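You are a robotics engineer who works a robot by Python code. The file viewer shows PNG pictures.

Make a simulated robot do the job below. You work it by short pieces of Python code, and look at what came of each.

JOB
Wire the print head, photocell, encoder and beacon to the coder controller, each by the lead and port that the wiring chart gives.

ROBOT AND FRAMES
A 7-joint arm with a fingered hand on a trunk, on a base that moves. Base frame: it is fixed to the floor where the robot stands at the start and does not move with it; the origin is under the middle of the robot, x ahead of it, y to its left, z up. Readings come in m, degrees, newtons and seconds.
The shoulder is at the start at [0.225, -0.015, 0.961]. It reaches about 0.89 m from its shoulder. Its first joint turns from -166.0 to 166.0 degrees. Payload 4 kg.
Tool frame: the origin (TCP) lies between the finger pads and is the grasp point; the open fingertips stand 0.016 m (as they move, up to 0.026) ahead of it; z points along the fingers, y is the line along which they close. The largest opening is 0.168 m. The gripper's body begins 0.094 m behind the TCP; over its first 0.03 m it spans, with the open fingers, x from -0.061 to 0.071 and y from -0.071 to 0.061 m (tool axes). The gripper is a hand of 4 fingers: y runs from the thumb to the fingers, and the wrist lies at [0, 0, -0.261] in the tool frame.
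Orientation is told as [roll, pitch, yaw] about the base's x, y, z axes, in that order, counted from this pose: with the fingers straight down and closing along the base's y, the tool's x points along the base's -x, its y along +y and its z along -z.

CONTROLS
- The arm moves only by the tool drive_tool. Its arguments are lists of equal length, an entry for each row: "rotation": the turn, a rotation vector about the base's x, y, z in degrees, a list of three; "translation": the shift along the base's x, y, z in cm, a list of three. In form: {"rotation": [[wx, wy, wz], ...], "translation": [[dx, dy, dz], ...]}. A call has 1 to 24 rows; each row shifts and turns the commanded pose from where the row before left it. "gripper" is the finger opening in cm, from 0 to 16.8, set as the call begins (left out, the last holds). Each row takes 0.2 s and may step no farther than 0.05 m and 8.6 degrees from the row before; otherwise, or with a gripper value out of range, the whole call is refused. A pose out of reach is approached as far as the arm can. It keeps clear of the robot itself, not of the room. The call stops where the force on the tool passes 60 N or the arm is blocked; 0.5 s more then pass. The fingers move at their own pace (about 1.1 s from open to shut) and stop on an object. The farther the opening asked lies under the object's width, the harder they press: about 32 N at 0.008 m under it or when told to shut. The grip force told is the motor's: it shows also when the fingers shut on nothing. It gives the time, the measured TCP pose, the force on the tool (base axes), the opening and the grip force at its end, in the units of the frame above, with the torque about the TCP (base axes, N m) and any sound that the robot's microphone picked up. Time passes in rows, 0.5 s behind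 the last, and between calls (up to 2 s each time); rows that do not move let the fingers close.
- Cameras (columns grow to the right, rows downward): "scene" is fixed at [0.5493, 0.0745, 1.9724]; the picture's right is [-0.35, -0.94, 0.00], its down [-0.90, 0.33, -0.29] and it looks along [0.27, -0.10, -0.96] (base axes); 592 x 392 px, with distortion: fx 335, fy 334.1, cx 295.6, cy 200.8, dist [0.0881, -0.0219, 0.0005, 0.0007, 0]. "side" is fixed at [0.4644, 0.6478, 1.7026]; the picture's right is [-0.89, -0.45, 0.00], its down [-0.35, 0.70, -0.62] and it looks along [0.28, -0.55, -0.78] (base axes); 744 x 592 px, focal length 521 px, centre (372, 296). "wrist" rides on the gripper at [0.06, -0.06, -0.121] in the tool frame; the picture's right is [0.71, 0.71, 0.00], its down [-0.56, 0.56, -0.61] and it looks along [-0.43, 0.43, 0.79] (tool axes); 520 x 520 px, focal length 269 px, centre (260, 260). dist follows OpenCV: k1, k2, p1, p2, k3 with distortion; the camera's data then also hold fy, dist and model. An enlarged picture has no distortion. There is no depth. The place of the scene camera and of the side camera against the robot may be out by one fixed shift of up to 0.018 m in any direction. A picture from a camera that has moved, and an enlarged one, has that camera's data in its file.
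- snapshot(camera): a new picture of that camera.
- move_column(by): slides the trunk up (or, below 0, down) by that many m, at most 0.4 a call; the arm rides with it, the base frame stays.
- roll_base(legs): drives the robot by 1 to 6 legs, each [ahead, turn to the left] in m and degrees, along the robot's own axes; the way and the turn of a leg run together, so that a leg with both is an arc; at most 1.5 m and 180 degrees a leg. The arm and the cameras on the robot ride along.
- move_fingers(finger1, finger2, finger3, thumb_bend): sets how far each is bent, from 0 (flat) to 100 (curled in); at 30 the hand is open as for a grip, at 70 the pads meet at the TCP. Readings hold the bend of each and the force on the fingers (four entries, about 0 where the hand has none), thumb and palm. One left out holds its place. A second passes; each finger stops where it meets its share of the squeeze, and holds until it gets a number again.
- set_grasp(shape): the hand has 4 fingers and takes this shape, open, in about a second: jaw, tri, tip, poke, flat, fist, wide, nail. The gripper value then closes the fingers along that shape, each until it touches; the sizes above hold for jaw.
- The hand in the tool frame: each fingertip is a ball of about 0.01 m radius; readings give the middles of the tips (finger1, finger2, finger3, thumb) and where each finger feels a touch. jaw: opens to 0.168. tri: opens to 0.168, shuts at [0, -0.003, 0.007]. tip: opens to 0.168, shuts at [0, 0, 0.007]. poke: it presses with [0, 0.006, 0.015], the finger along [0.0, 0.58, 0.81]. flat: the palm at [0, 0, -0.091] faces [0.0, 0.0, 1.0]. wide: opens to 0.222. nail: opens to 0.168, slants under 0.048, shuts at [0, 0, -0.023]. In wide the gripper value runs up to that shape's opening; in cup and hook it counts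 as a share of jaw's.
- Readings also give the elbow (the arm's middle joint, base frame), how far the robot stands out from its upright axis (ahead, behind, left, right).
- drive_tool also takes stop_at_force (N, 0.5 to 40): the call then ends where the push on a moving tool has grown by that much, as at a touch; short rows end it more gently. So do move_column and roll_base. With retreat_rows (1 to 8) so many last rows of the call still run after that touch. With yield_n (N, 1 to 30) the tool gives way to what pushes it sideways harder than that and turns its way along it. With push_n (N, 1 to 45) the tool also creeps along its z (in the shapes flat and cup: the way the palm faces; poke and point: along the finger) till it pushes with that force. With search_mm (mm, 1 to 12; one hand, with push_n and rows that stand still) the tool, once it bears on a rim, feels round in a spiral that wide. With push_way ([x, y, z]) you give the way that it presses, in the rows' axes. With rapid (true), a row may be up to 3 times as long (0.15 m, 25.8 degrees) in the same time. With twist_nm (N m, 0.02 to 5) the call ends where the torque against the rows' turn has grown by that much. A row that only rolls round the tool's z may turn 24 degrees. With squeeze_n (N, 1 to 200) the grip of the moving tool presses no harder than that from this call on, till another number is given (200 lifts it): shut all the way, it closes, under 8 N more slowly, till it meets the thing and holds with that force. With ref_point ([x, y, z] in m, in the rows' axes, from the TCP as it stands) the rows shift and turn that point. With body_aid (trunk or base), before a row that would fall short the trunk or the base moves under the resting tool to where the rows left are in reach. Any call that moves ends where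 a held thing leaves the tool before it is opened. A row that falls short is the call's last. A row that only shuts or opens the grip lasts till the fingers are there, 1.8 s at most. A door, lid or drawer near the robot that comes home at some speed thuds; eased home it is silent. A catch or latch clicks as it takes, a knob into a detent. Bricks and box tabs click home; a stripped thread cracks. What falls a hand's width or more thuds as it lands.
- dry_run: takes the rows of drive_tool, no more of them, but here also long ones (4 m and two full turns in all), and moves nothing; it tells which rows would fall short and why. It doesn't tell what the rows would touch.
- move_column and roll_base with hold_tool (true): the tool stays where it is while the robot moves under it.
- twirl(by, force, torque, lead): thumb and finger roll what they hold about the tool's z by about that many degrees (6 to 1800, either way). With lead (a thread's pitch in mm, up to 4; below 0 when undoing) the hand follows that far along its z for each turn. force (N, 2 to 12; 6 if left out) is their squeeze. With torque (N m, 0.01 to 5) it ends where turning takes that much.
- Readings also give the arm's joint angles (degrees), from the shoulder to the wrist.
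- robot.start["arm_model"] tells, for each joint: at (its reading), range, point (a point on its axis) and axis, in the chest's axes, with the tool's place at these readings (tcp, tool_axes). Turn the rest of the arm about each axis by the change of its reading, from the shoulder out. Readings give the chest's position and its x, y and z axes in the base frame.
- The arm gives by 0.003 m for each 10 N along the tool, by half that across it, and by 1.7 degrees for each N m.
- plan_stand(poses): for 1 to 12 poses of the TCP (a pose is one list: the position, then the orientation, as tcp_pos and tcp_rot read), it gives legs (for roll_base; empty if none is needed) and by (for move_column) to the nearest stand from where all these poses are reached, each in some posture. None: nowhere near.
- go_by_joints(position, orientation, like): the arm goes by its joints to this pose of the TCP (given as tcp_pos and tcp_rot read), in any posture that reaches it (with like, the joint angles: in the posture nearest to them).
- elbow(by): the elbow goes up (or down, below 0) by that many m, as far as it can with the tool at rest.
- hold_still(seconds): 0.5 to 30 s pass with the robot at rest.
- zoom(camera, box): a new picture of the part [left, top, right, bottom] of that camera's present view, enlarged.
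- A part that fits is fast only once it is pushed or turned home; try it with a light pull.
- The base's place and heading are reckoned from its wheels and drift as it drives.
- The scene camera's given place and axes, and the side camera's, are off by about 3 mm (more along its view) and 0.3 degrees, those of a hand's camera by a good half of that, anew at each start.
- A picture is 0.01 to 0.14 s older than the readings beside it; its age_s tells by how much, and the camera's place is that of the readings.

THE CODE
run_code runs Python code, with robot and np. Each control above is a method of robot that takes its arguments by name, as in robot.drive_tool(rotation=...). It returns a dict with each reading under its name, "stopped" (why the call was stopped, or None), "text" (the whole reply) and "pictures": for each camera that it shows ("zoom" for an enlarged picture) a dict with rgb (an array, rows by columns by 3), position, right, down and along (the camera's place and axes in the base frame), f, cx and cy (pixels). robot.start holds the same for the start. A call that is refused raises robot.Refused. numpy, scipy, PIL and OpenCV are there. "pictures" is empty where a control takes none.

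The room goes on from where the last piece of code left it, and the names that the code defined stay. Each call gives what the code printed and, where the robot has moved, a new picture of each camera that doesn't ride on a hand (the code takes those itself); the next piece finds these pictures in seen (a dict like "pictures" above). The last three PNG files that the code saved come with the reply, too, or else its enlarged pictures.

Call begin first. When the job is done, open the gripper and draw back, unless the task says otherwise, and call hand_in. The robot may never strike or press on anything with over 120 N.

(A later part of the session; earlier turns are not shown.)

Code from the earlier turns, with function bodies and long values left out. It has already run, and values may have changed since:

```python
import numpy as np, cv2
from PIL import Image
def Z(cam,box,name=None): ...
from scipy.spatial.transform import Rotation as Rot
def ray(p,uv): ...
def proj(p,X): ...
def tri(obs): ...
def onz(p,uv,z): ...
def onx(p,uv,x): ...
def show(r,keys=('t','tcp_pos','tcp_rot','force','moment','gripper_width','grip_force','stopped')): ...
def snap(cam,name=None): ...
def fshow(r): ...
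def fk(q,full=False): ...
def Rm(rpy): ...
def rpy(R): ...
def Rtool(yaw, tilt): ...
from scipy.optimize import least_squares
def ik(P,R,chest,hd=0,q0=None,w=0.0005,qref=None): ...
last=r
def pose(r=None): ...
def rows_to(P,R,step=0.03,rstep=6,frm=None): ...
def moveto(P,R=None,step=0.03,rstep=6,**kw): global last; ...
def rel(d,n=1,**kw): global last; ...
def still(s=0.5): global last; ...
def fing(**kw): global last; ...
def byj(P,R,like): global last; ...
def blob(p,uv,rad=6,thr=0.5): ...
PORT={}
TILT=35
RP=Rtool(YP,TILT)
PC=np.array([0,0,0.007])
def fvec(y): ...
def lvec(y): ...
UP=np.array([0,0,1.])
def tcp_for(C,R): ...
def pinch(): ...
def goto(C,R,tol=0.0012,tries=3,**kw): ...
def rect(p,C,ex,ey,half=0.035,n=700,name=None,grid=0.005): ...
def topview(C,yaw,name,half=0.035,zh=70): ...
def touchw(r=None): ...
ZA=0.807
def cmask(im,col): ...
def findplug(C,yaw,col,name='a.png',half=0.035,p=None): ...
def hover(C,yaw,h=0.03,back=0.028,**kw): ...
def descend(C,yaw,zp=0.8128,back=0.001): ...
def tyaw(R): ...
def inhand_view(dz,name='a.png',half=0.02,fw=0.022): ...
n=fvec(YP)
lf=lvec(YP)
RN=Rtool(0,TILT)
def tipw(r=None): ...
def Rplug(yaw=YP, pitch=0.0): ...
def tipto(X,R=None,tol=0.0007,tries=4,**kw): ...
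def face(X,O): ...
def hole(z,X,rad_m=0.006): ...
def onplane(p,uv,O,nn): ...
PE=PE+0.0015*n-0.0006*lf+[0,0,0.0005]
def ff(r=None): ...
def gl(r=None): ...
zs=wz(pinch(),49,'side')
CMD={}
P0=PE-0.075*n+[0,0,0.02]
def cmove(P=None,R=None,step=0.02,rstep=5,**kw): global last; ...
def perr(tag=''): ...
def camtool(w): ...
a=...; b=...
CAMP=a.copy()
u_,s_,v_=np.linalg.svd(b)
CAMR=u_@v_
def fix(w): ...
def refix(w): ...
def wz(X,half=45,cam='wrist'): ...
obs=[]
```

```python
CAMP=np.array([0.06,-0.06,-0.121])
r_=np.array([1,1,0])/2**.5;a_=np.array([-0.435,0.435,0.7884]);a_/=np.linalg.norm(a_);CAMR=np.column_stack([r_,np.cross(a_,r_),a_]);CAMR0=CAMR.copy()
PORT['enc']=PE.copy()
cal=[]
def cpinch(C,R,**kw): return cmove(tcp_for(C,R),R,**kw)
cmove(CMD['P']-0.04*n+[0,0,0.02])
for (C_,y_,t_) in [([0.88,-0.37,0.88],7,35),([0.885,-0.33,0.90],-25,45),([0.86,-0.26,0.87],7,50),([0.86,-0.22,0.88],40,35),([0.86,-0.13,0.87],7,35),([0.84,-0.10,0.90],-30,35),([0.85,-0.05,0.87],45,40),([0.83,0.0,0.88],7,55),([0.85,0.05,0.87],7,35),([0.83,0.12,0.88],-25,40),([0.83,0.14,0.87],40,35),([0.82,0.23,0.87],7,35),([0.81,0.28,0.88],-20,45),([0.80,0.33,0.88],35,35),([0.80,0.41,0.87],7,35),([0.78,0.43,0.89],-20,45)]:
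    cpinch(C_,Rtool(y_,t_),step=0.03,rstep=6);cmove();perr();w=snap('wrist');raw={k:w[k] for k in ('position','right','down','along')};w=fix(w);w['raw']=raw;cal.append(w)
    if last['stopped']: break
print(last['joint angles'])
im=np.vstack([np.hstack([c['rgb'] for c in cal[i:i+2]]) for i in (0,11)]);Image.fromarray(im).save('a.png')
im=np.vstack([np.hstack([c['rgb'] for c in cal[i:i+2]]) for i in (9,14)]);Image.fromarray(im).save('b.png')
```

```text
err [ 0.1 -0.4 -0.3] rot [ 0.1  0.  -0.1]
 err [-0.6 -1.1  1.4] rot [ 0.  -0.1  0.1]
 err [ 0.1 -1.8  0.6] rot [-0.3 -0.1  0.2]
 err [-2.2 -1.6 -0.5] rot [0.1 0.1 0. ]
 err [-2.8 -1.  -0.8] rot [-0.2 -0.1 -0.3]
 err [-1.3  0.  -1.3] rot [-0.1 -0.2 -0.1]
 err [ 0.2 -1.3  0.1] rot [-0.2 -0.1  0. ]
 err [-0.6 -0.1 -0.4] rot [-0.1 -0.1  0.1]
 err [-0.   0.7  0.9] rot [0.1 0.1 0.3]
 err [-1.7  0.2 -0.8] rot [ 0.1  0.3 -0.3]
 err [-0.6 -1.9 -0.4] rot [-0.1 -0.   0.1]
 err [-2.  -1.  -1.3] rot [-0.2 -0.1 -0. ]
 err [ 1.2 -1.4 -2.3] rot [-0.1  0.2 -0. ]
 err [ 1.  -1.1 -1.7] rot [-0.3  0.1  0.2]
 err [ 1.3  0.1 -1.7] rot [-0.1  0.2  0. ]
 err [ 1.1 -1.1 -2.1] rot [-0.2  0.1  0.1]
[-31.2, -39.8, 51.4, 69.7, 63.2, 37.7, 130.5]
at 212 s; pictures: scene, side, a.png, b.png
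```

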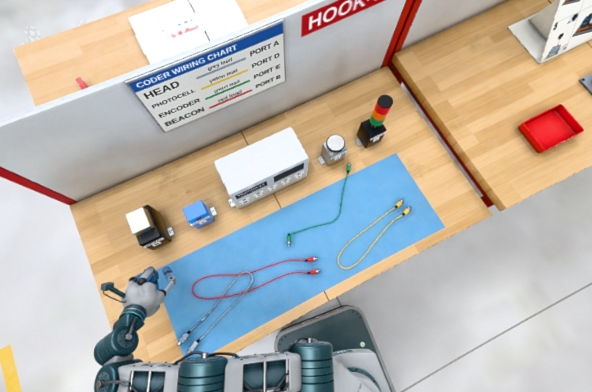

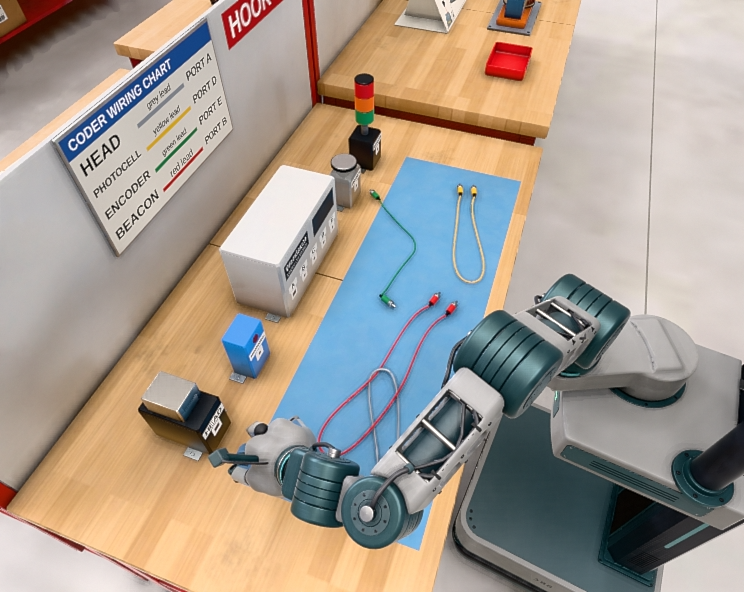

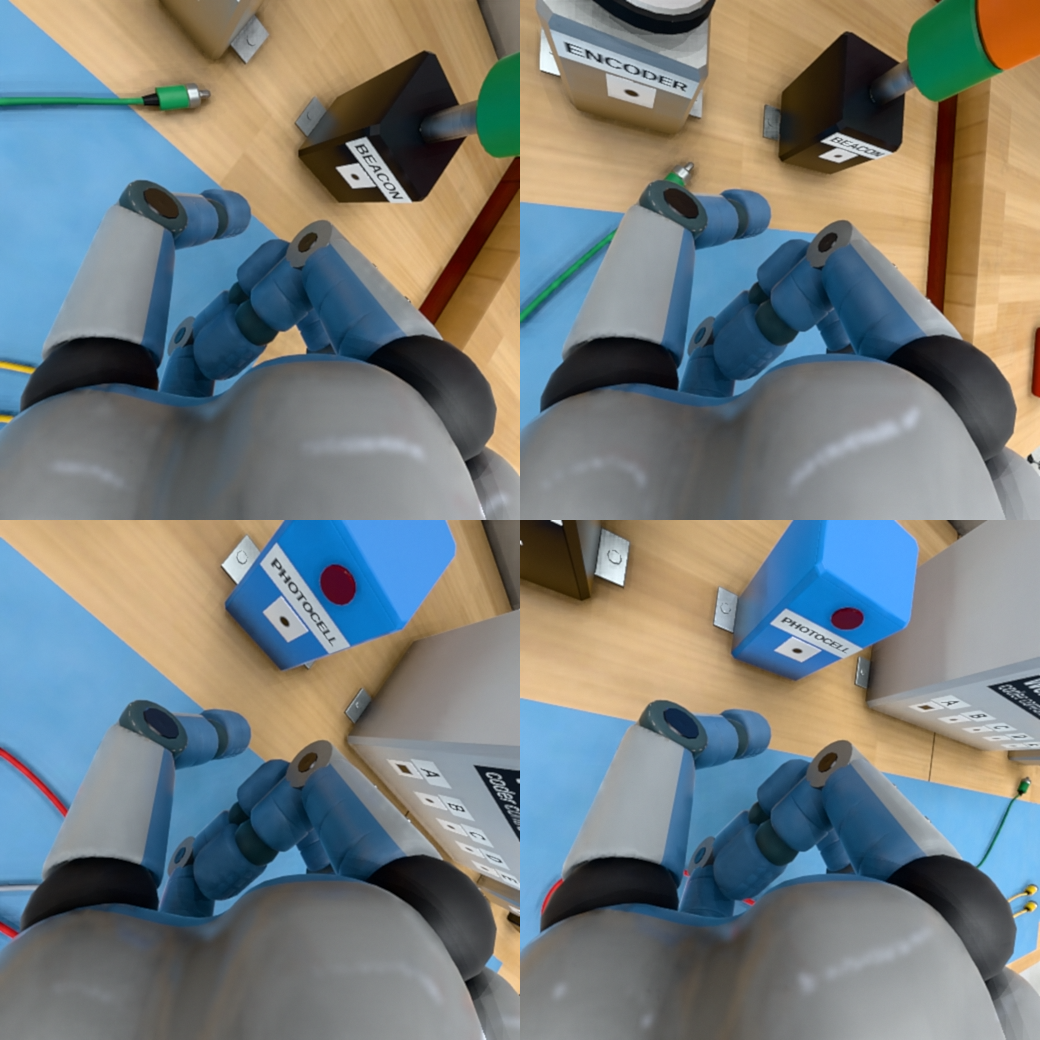

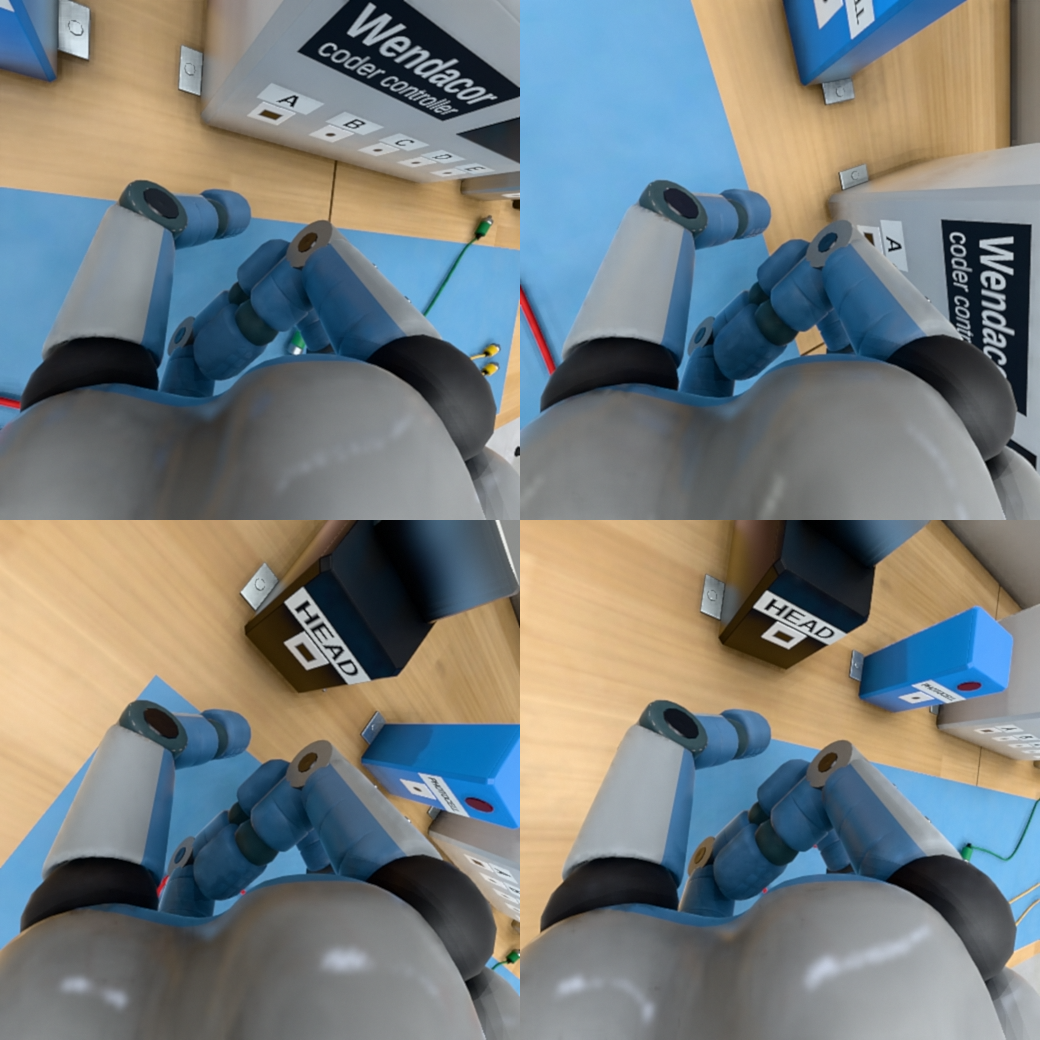

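```python
PORT['bea']=tri([(cal[0],(355,177)),(cal[1],(839-520,156))])[0]
PORT['pho']=tri([(cal[11],(284,101)),(cal[12],(797-520,131))])[0]
PORT['head']=tri([(cal[14],(305,132)),(cal[15],(783-520,115))])[0]
PORT['A']=PORT['B']+0.052*lf
names=list(PORT);print({k:np.round(v,4) for k,v in PORT.items()})
handmask=np.zeros((520,520),np.uint8)
cv2.fillPoly(handmask,[np.array([(0,520),(0,400),(25,350),(105,170),(240,175),(260,215),(310,210),(345,225),(450,330),(520,400),(520,520)])],1)
O=[];tiles=[]
for i,c in enumerate(cal):
    for k in names:
        X=PORT[k];d=X-c['position']
        if d@c['along']<0.03 or np.linalg.norm(d)>0.27 or (d@n)/np.linalg.norm(d)<0.25: continue
        u,v=proj(c,X)
        if not(14<u<506 and 14<v<506) or handmask[int(v),int(u)]: continue
        big=cv2.resize(c['rgb'],None,fx=4,fy=4,interpolation=cv2.INTER_CUBIC)
        z=dict(c);z['rgb']=big;z['f']=c['f']*4;z['cx']=z['cy']=1040
        try: h=hole(z,X,0.0075 if k not in('A','head') else 0.0105)/4
        except Exception as e: continue
        if np.hypot(*(h-[u,v]))>6: continue
        O.append((i,k,h));t=big[int(h[1]*4)-50:int(h[1]*4)+50,int(h[0]*4)-50:int(h[0]*4)+50].copy()
        if t.shape[:2]==(100,100): cv2.drawMarker(t,(50,50),(255,0,0),0,8);cv2.putText(t,'%d%s'%(i,k),(0,12),0,0.45,(255,0,255));tiles.append(t)
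while len(tiles)%10: tiles.append(np.zeros((100,100,3),np.uint8))
Image.fromarray(np.vstack([np.hstack(tiles[i:i+10]) for i in range(0,len(tiles),10)])).save('a.png')
def ba(mode):
    def res(x):
        dp=x[:3];dR=Rot.from_rotvec(x[3:6]).as_matrix();X=x[6:6+3*len(names)].reshape(-1,3);V=x[6+3*len(names):].reshape(-1,6);out=[]
        for i,k,h in O:
            c=cal[i]
            if mode=='raw': pos=c['raw']['position'];M=np.column_stack([c['raw'][a] for a in('right','down','along')])
            else: pos=c['position'];M=c['R']@CAMR0
            pos=pos+c['R']@dp+V[i,:3];M=Rot.from_rotvec(V[i,3:]).as_matrix()@M@dR
            q=M.T@(X[names.index(k)]-pos);out+=list((260+c['f']*q[:2]/q[2]-h)/0.3)
        return np.r_[out,(V[:,:3]/0.0007).ravel(),(V[:,3:]/0.0015).ravel(),x[:3]/0.002,x[3:6]/0.003]
    x0=np.r_[np.zeros(6),np.array([PORT[k] for k in names]).ravel(),np.zeros(6*len(cal))]
    s=least_squares(res,x0,x_scale=0.001,loss='soft_l1')
    V=s.x[6+3*len(names):].reshape(-1,6)
    print(mode,'cost',s.cost,'dp',s.x[:3],'drot',np.degrees(s.x[3:6]),'V',V[:,:3].std(0),np.degrees(V[:,3:].std(0)))
    for k,X in zip(names,s.x[6:6+3*len(names)].reshape(-1,3)): print('  ',k,X,face(X,PORT['B']))
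    return s
s1=ba('raw');s2=ba('cmd')
```

```text
{'B': array([0.9189, 0.0646, 0.8505]), 'C': array([0.925 , 0.0133, 0.8505]), 'D': array([ 0.9309, -0.0382,  0.8504]), 'E': array([ 0.9372, -0.0896,  0.8501]), 'enc': array([ 0.9575, -0.2446,  0.85  ]), 'bea': array([ 0.9782, -0.4075,  0.8463]), 'pho': array([0.8916, 0.272 , 0.8534]), 'head': array([0.8763, 0.4287, 0.848 ]), 'A': array([0.9128, 0.1163, 0.8505])}
raw cost 7.300293413657853 dp [ 0.0011 -0.0005  0.    ] drot [ 0.0108  0.0354 -0.0524] V [0.0005 0.0004 0.0002] [0.008  0.0182 0.0186]
   B [0.918  0.0649 0.8518] [-0.8  0.3  1.3]
   C [0.9238 0.0139 0.8523] [ -1.1 -50.9   1.8]
   D [ 0.9301 -0.0372  0.852 ] [  -1.  -102.4    1.5]
   E [ 0.9392 -0.0899  0.8501] [   1.8 -155.8   -0.4]
   enc [ 0.958  -0.2454  0.8505] [   2.1 -312.4   -0. ]
   bea [ 0.9763 -0.4028  0.8524] [   1.6 -470.9    1.9]
   pho [0.8966 0.2696 0.8475] [  2.1 206.2  -3. ]
   head [0.8688 0.4324 0.8588] [ -6.2 371.1   8.3]
   A [0.9118 0.1165 0.8519] [-0.9 52.4  1.4]
cmd cost 5.568625625793888 dp [-0.0009 -0.0003  0.0007] drot [-0.0618 -0.0039 -0.026 ] V [0.0004 0.0002 0.0002] [0.0148 0.0196 0.0177]
   B [0.919  0.0635 0.8487] [-0.1 -1.1 -1.8]
   C [0.9253 0.0117 0.8484] [  0.  -53.3  -2.1]
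   D [ 0.9314 -0.04    0.8481] [   0.  -105.4   -2.4]
   E [ 0.9338 -0.089   0.8555] [  -3.4 -154.3    4.9]
   enc [ 0.958  -0.245   0.8472] [   2.1 -312.    -3.3]
   bea [ 0.9799 -0.409   0.8425] [   4.5 -477.5   -8. ]
   pho [0.8928 0.2713 0.8511] [ -1.5 208.4   0.6]
   head [0.8755 0.4283 0.8467] [ -0.1 366.3  -3.8]
   A [0.913  0.1153 0.8482] [ 0.2 51.  -2.3]
at 212 s; pictures: a.png
```

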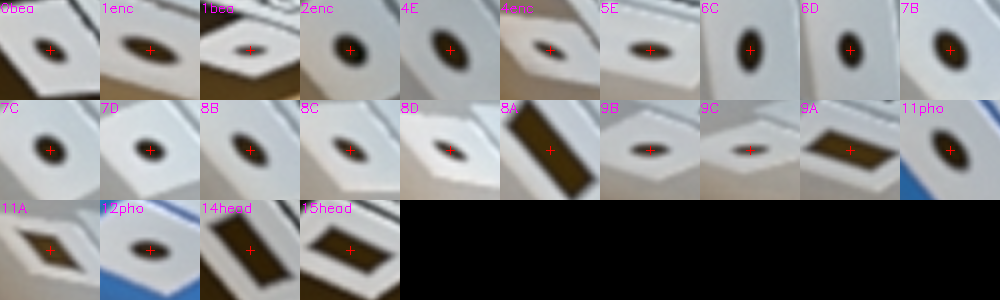

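```python
def up4(c):
    z=dict(c);z['rgb']=cv2.resize(c['rgb'],None,fx=4,fy=4,interpolation=cv2.INTER_CUBIC);z['f']=c['f']*4;z['cx']=z['cy']=1040;return z
rect(up4(cal[7]),np.array([0.925,0.0130,0.83]),-lf,UP,half=0.04,name='a.png')
rect(up4(cal[2]),np.array([0.957,-0.245,0.83]),-lf,UP,half=0.04,name='b.png')
rect(up4(cal[14]),np.array([0.8755,0.4285,0.83]),-lf,UP,half=0.04,name='c.png')
```

```text
at 212 s; pictures: a.png, b.png, c.png
```

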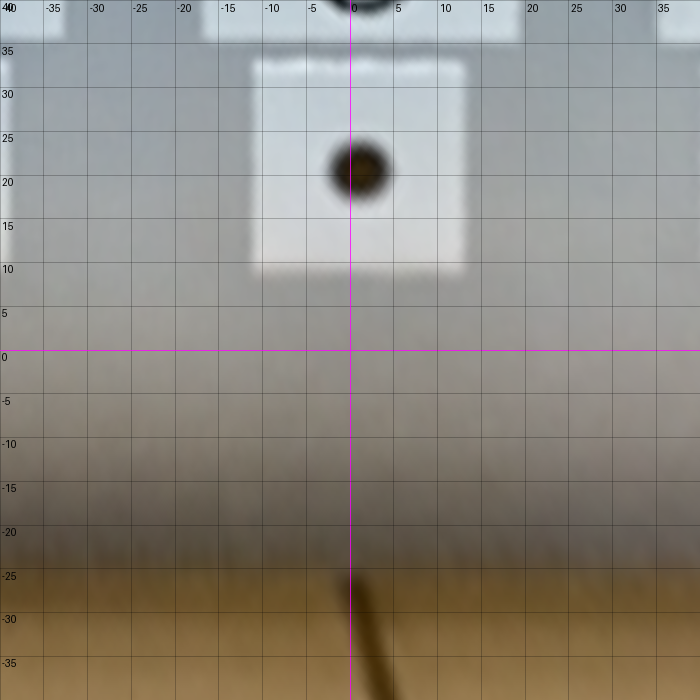

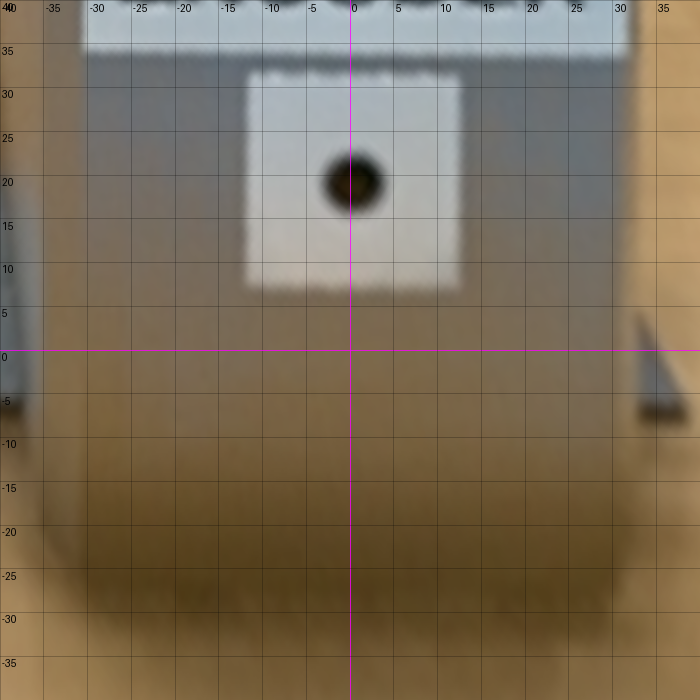

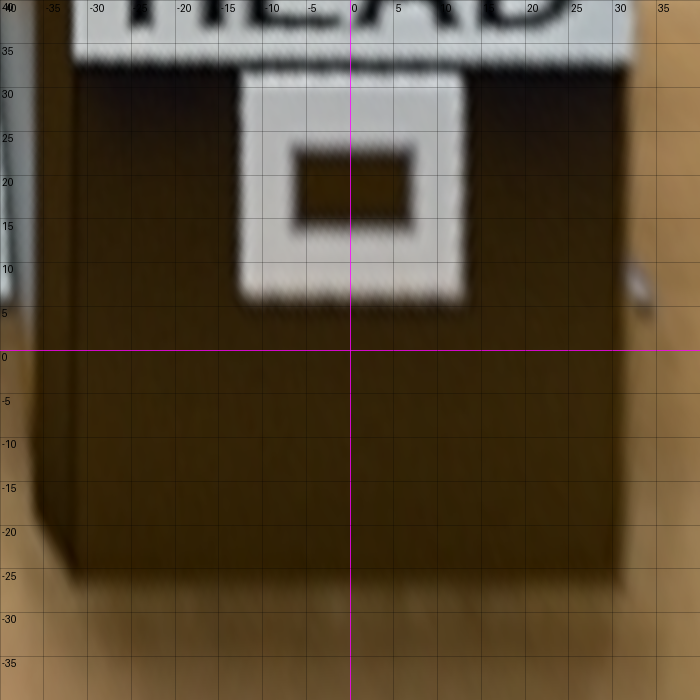

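```python
def findport(k):
    L=[onz(cal[i],h,0.850) for i,kk,h in O if kk==k];return np.mean(L,0),np.std(L,0)
for k in names:
    PORT[k],s_=findport(k);print(k,PORT[k],s_,face(PORT[k],np.array([0.9189,0.0646,0.85])))
cmove(CMD['P']+[-0.03,0,0.04])
cpinch([0.66,0.40,0.90],Rtool(50,35),step=0.03)
print(last['joint angles'])
CG=np.array([0.556,0.424,0.807])
cpinch(CG-0.05*fvec(120)+[0,0,0.05],Rtool(120,35),step=0.03);cmove();perr();print(last['joint angles'])
z=wz(CG,80);rect(z,CG,-lvec(120),fvec(120),half=0.05,name='a.png');gv=[z]
Image.fromarray(z['rgb']).save('b.png')
zs=wz(CG,25,'side');Image.fromarray(zs['rgb']).save('c.png')
```

```text
B [0.9199 0.0631 0.85  ] [0.0005 0.0003 0.    ] [ 0.8 -1.6  0. ]
C [0.9257 0.0115 0.85  ] [0.0008 0.0004 0.    ] [  0.4 -53.6   0. ]
D [ 0.9312 -0.0398  0.85  ] [0.0004 0.0001 0.    ] [  -0.2 -105.1    0. ]
E [ 0.9386 -0.0905  0.85  ] [0.001  0.0011 0.    ] [   1.1 -156.3    0. ]
enc [ 0.9567 -0.2444  0.85  ] [0.0009 0.0009 0.    ] [   1.  -311.3    0. ]
bea [ 0.9755 -0.4045  0.85  ] [0.0006 0.0014 0.    ] [   0.7 -472.6    0. ]
pho [0.894  0.2706 0.85  ] [0.0004 0.0005 0.    ] [ -0.3 207.5   0. ]
head [0.8744 0.4288 0.85  ] [0.0001 0.0001 0.    ] [ -1.  366.9   0. ]
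A [0.9132 0.1154 0.85  ] [0.0008 0.0008 0.    ] [ 0.4 51.1  0. ]
[5.7, -71.5, 13.8, 118.6, 9.1, 13.4, 100.7]
 err [-1.2 -1.1 -1. ] rot [ 0.2 -0.1  0.1]
[15.4, -57.8, 31.4, 104.5, -39.8, 28.8, 36.6]
at 220 s; pictures: scene, side, a.png, b.png, c.png
```

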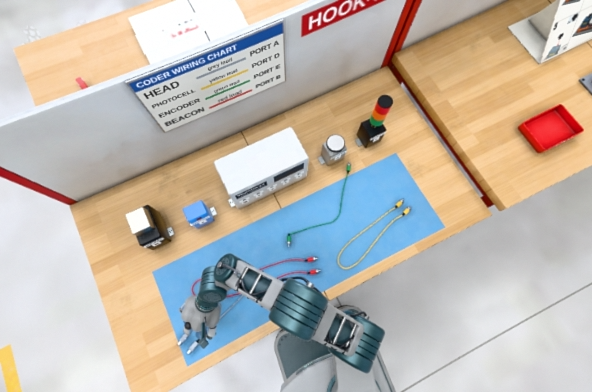

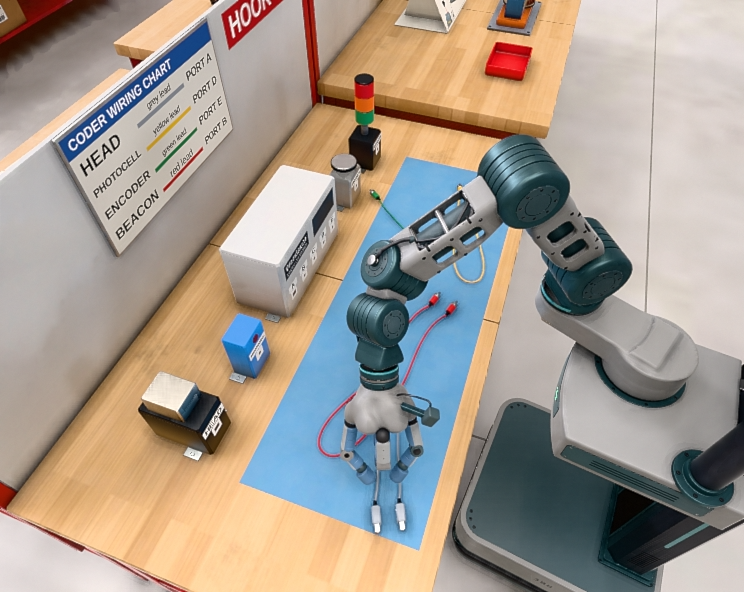

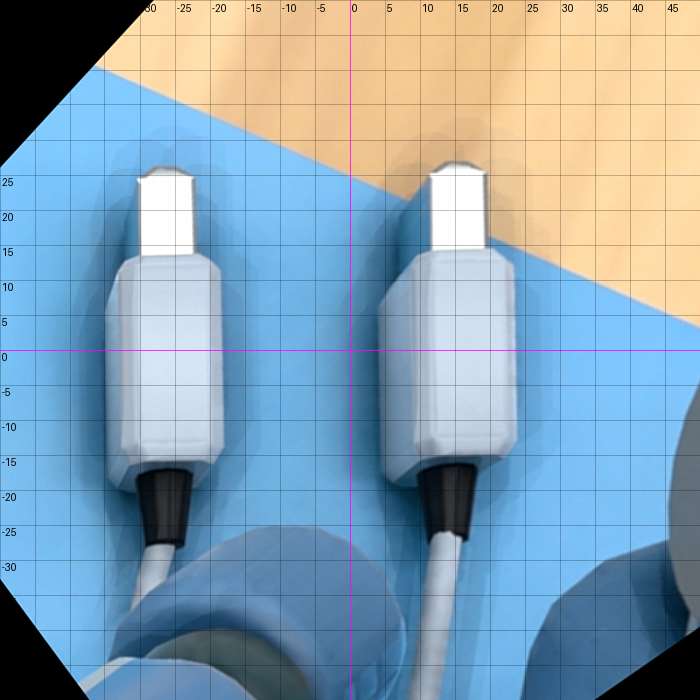

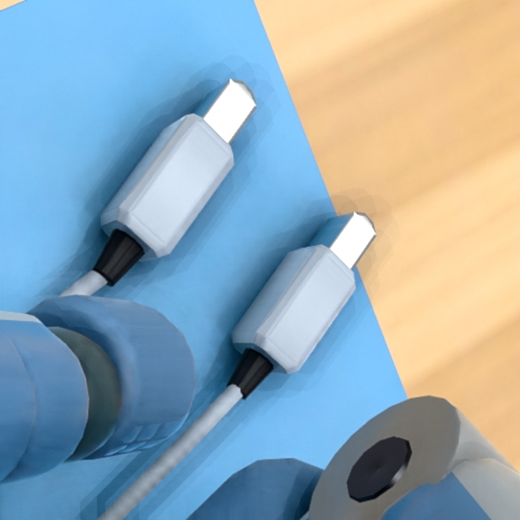

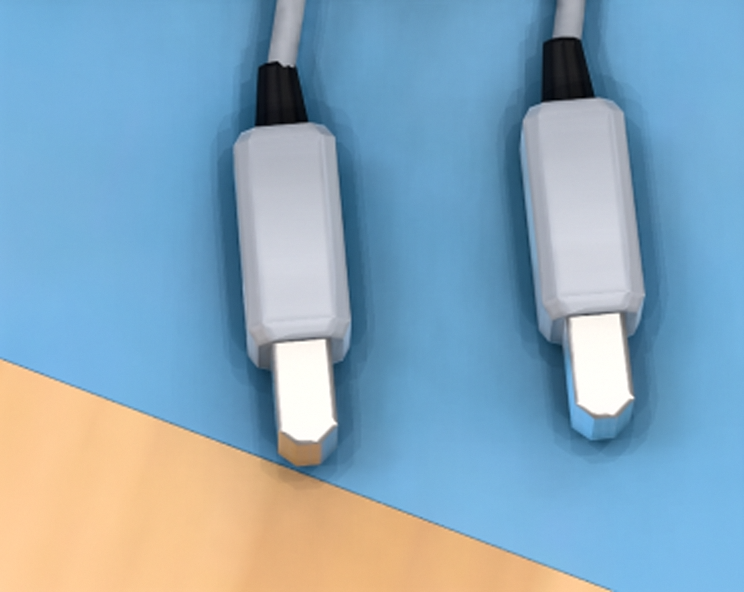

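```python
def cmove(P=None,R=None,step=0.02,rstep=5,**kw):
    global last
    P=CMD['P'] if P is None else np.array(P,float);R=CMD['R'] if R is None else R
    ro,tr=rows_to(P,R,step,rstep,frm=(CMD['P'],CMD['R']))
    for i in range(0,len(ro),24):
        last=robot.drive_tool(rotation=ro[i:i+24],translation=tr[i:i+24],**kw)
        if last['stopped']:
            print('STOP',last['stopped'])
            if "row's line" in last['stopped']:
                d=P-CMD['P'];d/=np.linalg.norm(d);CMD['P']=CMD['P']+d*((pose()[0]-CMD['P'])@d)
            else: CMD['P'],CMD['R']=pose()
            return last
    CMD['P']=P.copy();CMD['R']=R.copy();return last
def crel(d,**kw): return cmove(CMD['P']+np.array(d),**kw)
def cpin(): return CMD['P']+CMD['R']@PC
def hover(C,yaw,h=0.03,back=0.028,**kw):
    cpinch(np.array(C)+[0,0,h]-back*fvec(yaw),Rtool(yaw,TILT),**kw);return cmove()
def lower(C,yaw,back=0.0005,lift=0.001):
    R=Rtool(yaw,TILT);G=np.array([C[0],C[1],0.815])-back*fvec(yaw)
    cpinch(G+[0,0,0.018],R,step=0.012);cpinch(G,R,step=0.004)
    for i in range(14):
        f=last['finger forces']
        if max(f[1],f[4])>0.35 or last['force'][2]>2.5: break
        crel([0,0,-0.0005])
    print('touch at',cpin()[2],last['finger forces']);gl()
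    crel([0,0,lift]);gl()
crel([0,0,0.04])
cpinch([0.72,0.15,0.93],Rtool(30,35),step=0.035,rstep=7)
C=np.array([0.9186,-0.2796,ZA]);yaw=-29.3
cpinch(C+[0,0,0.08]-0.05*fvec(yaw),Rtool(yaw,35),step=0.035,rstep=7)
hover(C,yaw);perr();print(last['joint angles'])
C,yaw=findplug(C,yaw,'g');print(C,yaw)
lower(C,yaw)
for b in (66,67,68,69,70,71,72):
    fing(finger2=b,thumb_bend=b);gl()
still(1);gl()
```

```text
 err [-0.6 -0.7 -2.2] rot [0.1 0.  0.4]
[42.4, -33.0, 33.9, 103.0, 11.0, 9.7, 104.3]
width 0.0141 len 0.0220 off [0.0001 0.0026] dyaw -1.5
[ 0.9208 -0.281   0.807 ] -30.8
touch at 0.8125000000000002 [0.1, 0.4, 0.1, 0.0, 0.6, 0.0]
bend [65.0, 65.0] f2 [20.   7.2] th [-19.9   6.8] F [0.4, 0.6] zw 0.8129 0.8133 | t3 [  0.9   0.8 -13.7] W [ 0.1 -0.4  0.4]
bend [65.0, 65.0] f2 [20.   7.2] th [-19.9   6.8] F [0.0, 0.5] zw 0.8123 0.8127 | t3 [  2.2   1.1 -12.5] W [-0.   1.   0.3]
bend [66.0, 66.0] f2 [17.6  6.5] th [-17.8   6.3] F [0.2, 0.1] zw 0.8125 0.8130 W [0.6 0.1 0.5]
bend [67.0, 66.0] f2 [15.1  7.1] th [-15.4   5.4] F [0.3, 0.1] zw 0.8121 0.8138 W [-0.   0.2 -0.1]
bend [68.0, 67.0] f2 [14.2  6.7] th [-14.3   5.4] F [2.5, 2.1] zw 0.8117 0.8128 | t1 [ 0.1  7.2 -3.8] | t3 [ 1.1 -8.3 -4.2] W [-0.4  0.2  1.3]
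bend [67.0, 70.0] f2 [12.5  9.3] th [-11.5   7.8] F [9.0, 7.8] zw 0.8127 0.8133 | t1 [-1.7  5.7 -2.8] | t3 [-0.4 -5.9 -2.9] W [-0.  -0.5  2.4]
bend [67.0, 71.0] f2 [13.9  8.2] th [-10.2   6.7] F [12.4, 11.7] zw 0.8128 0.8139 | t1 [ 0.3  5.  -1.7] | t3 [-0.3 -5.5 -2.9] W [0.2 0.7 2.4]
bend [66.0, 71.0] f2 [15.5  8.7] th [-7.9  6.3] F [16.4, 12.9] zw 0.8118 0.8140 | t1 [ 0.4  4.6 -4. ] | t3 [ 0.2 -6.  -3.8] W [0.2 1.8 3.6]
bend [67.0, 70.0] f2 [13.6  8.1] th [-8.6  5.9] F [5.7, 8.1] zw 0.8143 0.8165 | t1 [-0.2  5.4 -4.2] | t3 [-0.1 -5.5 -4.8] W [-0.4 -0.2  6.2]
bend [69.0, 77.0] f2 [10.1  6.7] th [-6.2  3.1] F [11.1, 13.4] zw 0.8160 0.8189 | t1 [-0.   2.9 -3.8] | t3 [ 1.7 -2.5 -7.2] W [-0.1  1.7  6.7]
at 242 s; pictures: scene, side, a.png
```

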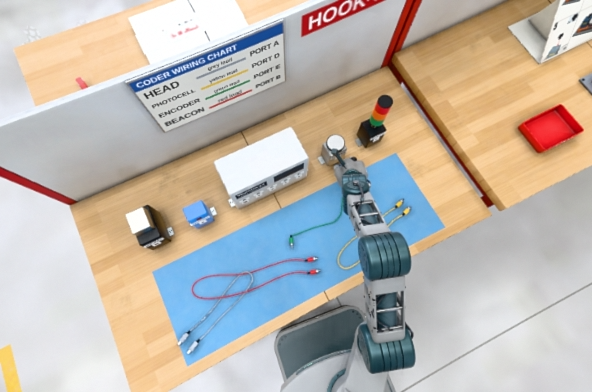

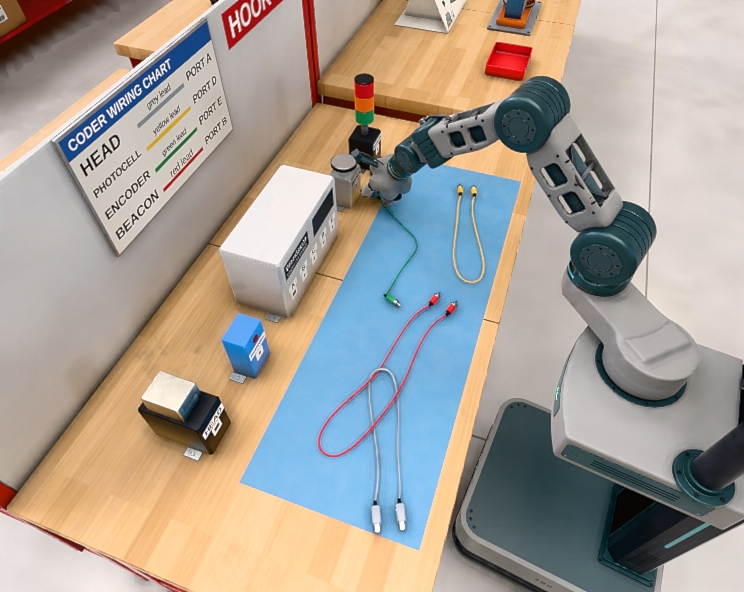

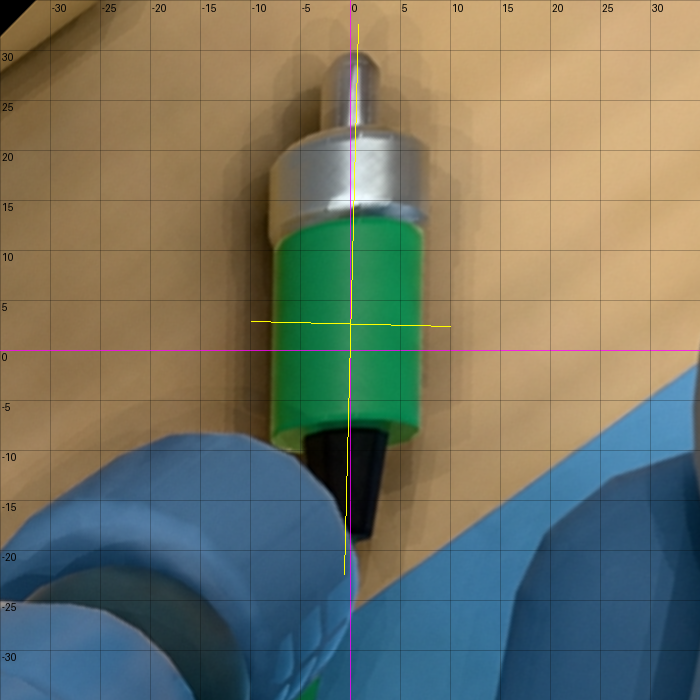

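```python
def pick(C,yaw,bf=69,**kw):
    lower(C,yaw,**kw)
    for b in (67,68)+((bf,) if bf>68 else ()):
        fing(finger2=b,thumb_bend=b);gl()
    dz=ZA-pose()[0][2]
    crel([0,0,0.012],step=0.003);gl()
fing(finger2=65,thumb_bend=65);crel([0,0,0.02],step=0.01)
hover(C,yaw,back=0.032)
C,yaw=findplug(C,yaw,'g');print(C,yaw)
pick(C,yaw)
def inhand_view(dz,name='a.png',half=0.02,fw=0.022):
    p,R=CMD['P'],CMD['R'];f,l,u=(R@RN.T).T
    O=p+u*dz+f*fw
    z=wz(O,43);rect(z,O,-l,f,half=half,name=name)
    return z
inhand_view(-0.0126,'b.png')
for i in range(4): still(2);gl()
inhand_view(-0.0126,'c.png')
```

```text
width 0.0140 len 0.0220 off [-0.0001 -0.0008] dyaw 0.0
[ 0.9201 -0.2805  0.807 ] -30.8
touch at 0.8120000000000003 [0.0, 1.3, 0.0, 0.0, 0.5, 0.2]
bend [65.0, 65.0] f2 [19.7  6.6] th [-20.3   6.6] F [1.3, 0.5] zw 0.8130 0.8124 | t1 [  0.6  -0.8 -13.4] | t3 [  2.3  -0.6 -12.4] W [-0.2 -0.5  1.1]
bend [65.0, 65.0] f2 [19.5  7.3] th [-20.3   6.6] F [0.5, 1.0] zw 0.8124 0.8128 | t1 [  1.3  -1.4 -11.6] | t3 [  2.4   0.  -11.5] W [-1.   0.9  1.4]
bend [66.0, 67.0] f2 [17.2  5.9] th [-14.9   7.3] F [0.0, 0.8] zw 0.8134 0.8122 | t3 [  1.9  -1.3 -10.9] W [ 0.8  0.8 -0. ]
bend [64.0, 70.0] f2 [20.6  6.7] th [-6.3  5.9] F [1.5, 3.1] zw 0.8138 0.8148 | t1 [ 0.9  6.7 -2.4] | t3 [-0.5 -7.4 -4.6] W [0.2 1.  1.9]
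bend [67.0, 69.0] f2 [14.6  8.7] th [-15.4   9. ] F [0.7, 4.0] zw 0.8126 0.8124 | t1 [-0.8  7.7 -2.7] | t3 [  2.5   0.9 -12.1] W [-0.6 -2.5  4.6]
bend [72.0, 70.0] f2 [3.9 3.5] th [-10.7   7.2] F [0.0, 0.1] zw 0.8261 0.8233 W [-0.2  0.5 -1.3]
bend [73.0, 70.0] f2 [3.9 3.5] th [-12.    6.9] F [0.0, 0.1] zw 0.8261 0.8232 W [-0.3  0.4  0.4]
bend [73.0, 70.0] f2 [3.9 3.5] th [-12.    6.9] F [0.0, 0.0] zw 0.8261 0.8232 W [-0.6  0.  -0.2]
bend [73.0, 70.0] f2 [3.9 3.5] th [-12.    6.9] F [0.0, 0.0] zw 0.8261 0.8232 W [ 0.7 -0.5 -0.1]
bend [73.0, 70.0] f2 [3.9 3.5] th [-12.    6.9] F [0.0, 0.1] zw 0.8261 0.8232 W [ 0.7  0.2 -0.1]
at 265 s; pictures: scene, side, a.png, b.png, c.png
```

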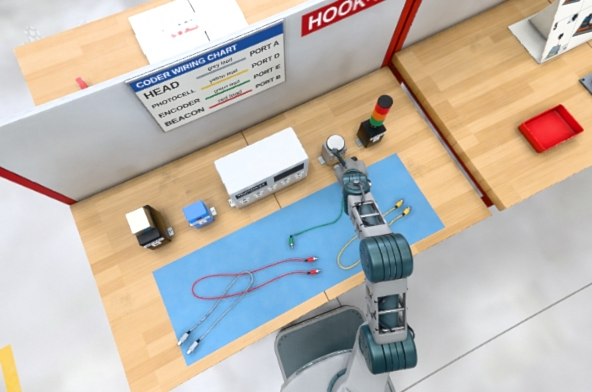

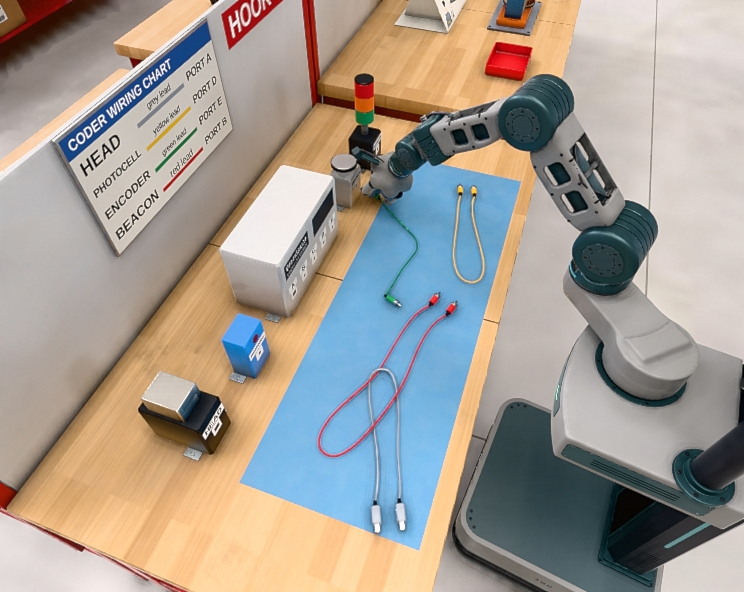

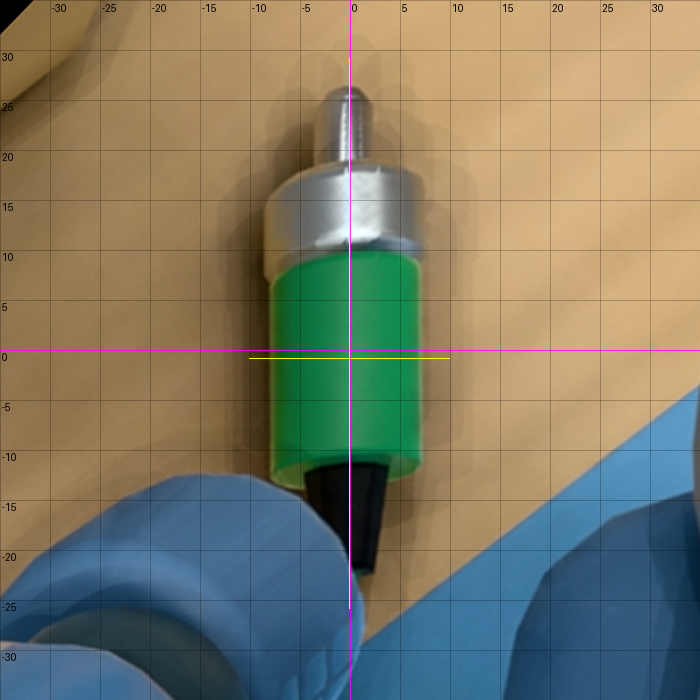

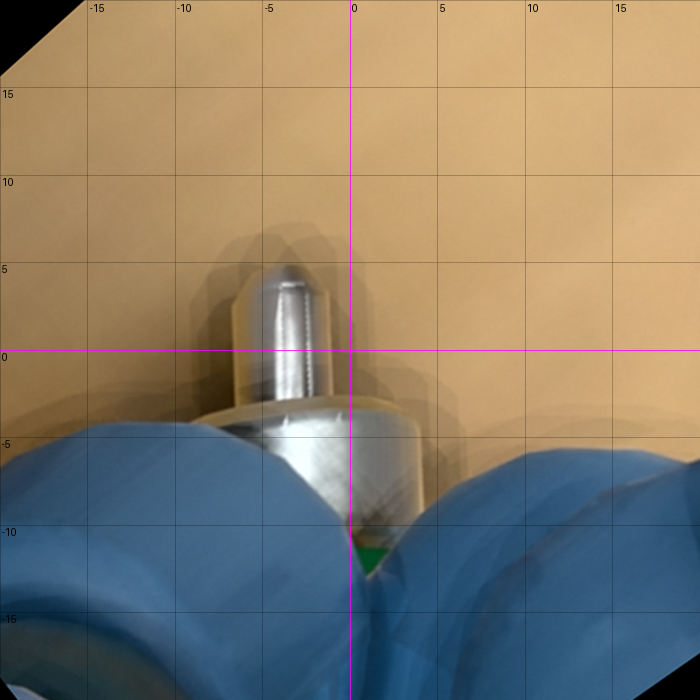

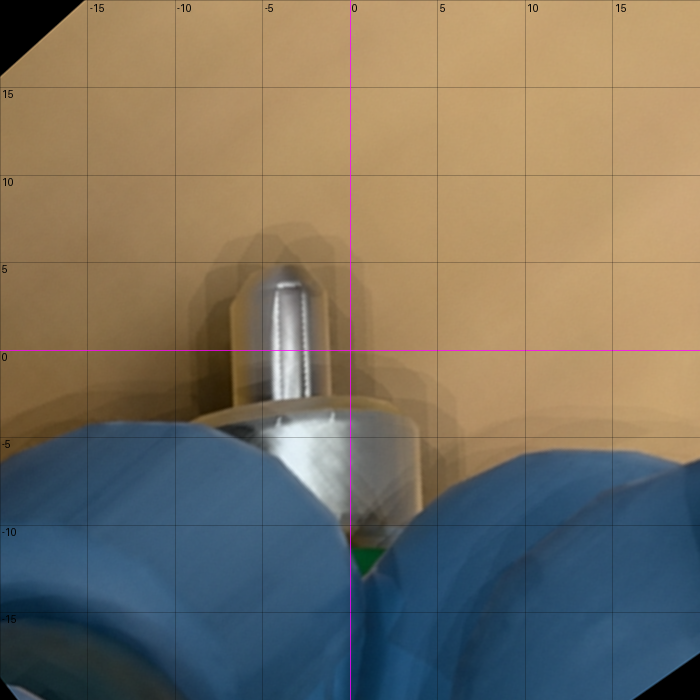

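```python
def lower(C,yaw,back=0.0005,lift=0.0013):
    R=Rtool(yaw,TILT);G=np.array([C[0],C[1],0.8155])-back*fvec(yaw)
    cpinch(G+[0,0,0.018],R,step=0.012);cpinch(G,R,step=0.004)
    for i in range(16):
        f=last['finger forces']
        if max(f[1],f[4])>0.3 or last['force'][2]>2.5: break
        crel([0,0,-0.0005])
    print('touch at',cpin()[2],last['finger forces'])
    crel([0,0,0.005],step=0.003);crel([0,0,lift-0.005],step=0.002);gl()
fing(finger2=65,thumb_bend=65);crel([0,0,0.01],step=0.01)
hover(C,yaw,back=0.032)
C,yaw=findplug(C,yaw,'g');print(C,yaw)
pick(C,yaw)
inhand_view(-0.0126,'b.png')
for i in range(3): still(2);gl()
inhand_view(-0.0126,'c.png')
```

```text
width 0.0141 len 0.0217 off [ 0.001  -0.0019] dyaw 1.2
[ 0.9179 -0.2804  0.807 ] -29.55
touch at 0.8125000000000003 [0.0, 0.4, 0.1, 0.0, 1.1, 0.1]
STOP stopped in row 2: the held thing left the tool; the commanded pose is now the measured one
bend [65.0, 64.0] f2 [19.7  6.5] th [-21.2   5.9] F [0.8, 0.1] zw 0.8128 0.8133 | t1 [  1.5  -0.6 -13. ] W [ 0.7 -0.2  0.9]
bend [70.0, 63.0] f2 [9.6 5.4] th [-20.7   5.2] F [0.2, 0.0] zw 0.8131 0.8135 | t1 [ 1.4  1.9 -9.4] W [-0.3 -1.2  0.5]
bend [71.0, 65.0] f2 [8.6 4. ] th [-18.8   5.4] F [1.4, 1.8] zw 0.8135 0.8126 | t1 [ 1.6  6.7 -3.3] | t3 [ 0.5 -6.6 -4.8] W [1.5 1.  0.5]
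bend [66.0, 69.0] f2 [17.2  7.9] th [-8.5  6. ] F [7.7, 5.0] zw 0.8127 0.8138 | t1 [-0.4  5.1 -6.1] | t3 [-0.1 -6.6 -3.4] W [0.1 1.  3.8]
STOP stopped in row 4: the held thing left the tool; the commanded pose is now the measured one
bend [70.0, 69.0] f2 [9.9 5.1] th [-13.3   6.5] F [1.4, 1.4] zw 0.8180 0.8167 | t1 [ 0.1  6.2 -6.5] | t3 [ 0.6 -6.8 -4.8] W [-0.9 -0.   1.3]
bend [70.0, 70.0] f2 [11.4  4.9] th [-11.    7.9] F [2.3, 2.5] zw 0.8188 0.8164 | t1 [-0.1  5.4 -6.8] | t3 [-0.9 -6.3 -4.2] W [0.7 0.  2.1]
bend [70.0, 70.0] f2 [11.4  4.9] th [-11.    7.9] F [2.3, 2.5] zw 0.8188 0.8164 | t1 [-0.   5.4 -6.2] | t3 [-0.9 -6.7 -4.7] W [-0.5  0.7  3. ]
bend [70.0, 70.0] f2 [11.4  4.9] th [-11.    7.9] F [2.3, 2.5] zw 0.8188 0.8164 | t1 [ 0.9  6.1 -6.1] | t3 [-0.9 -6.5 -5.3] W [-0.4  0.8  2.9]
at 287 s; pictures: scene, side, a.png, b.png, c.png
```

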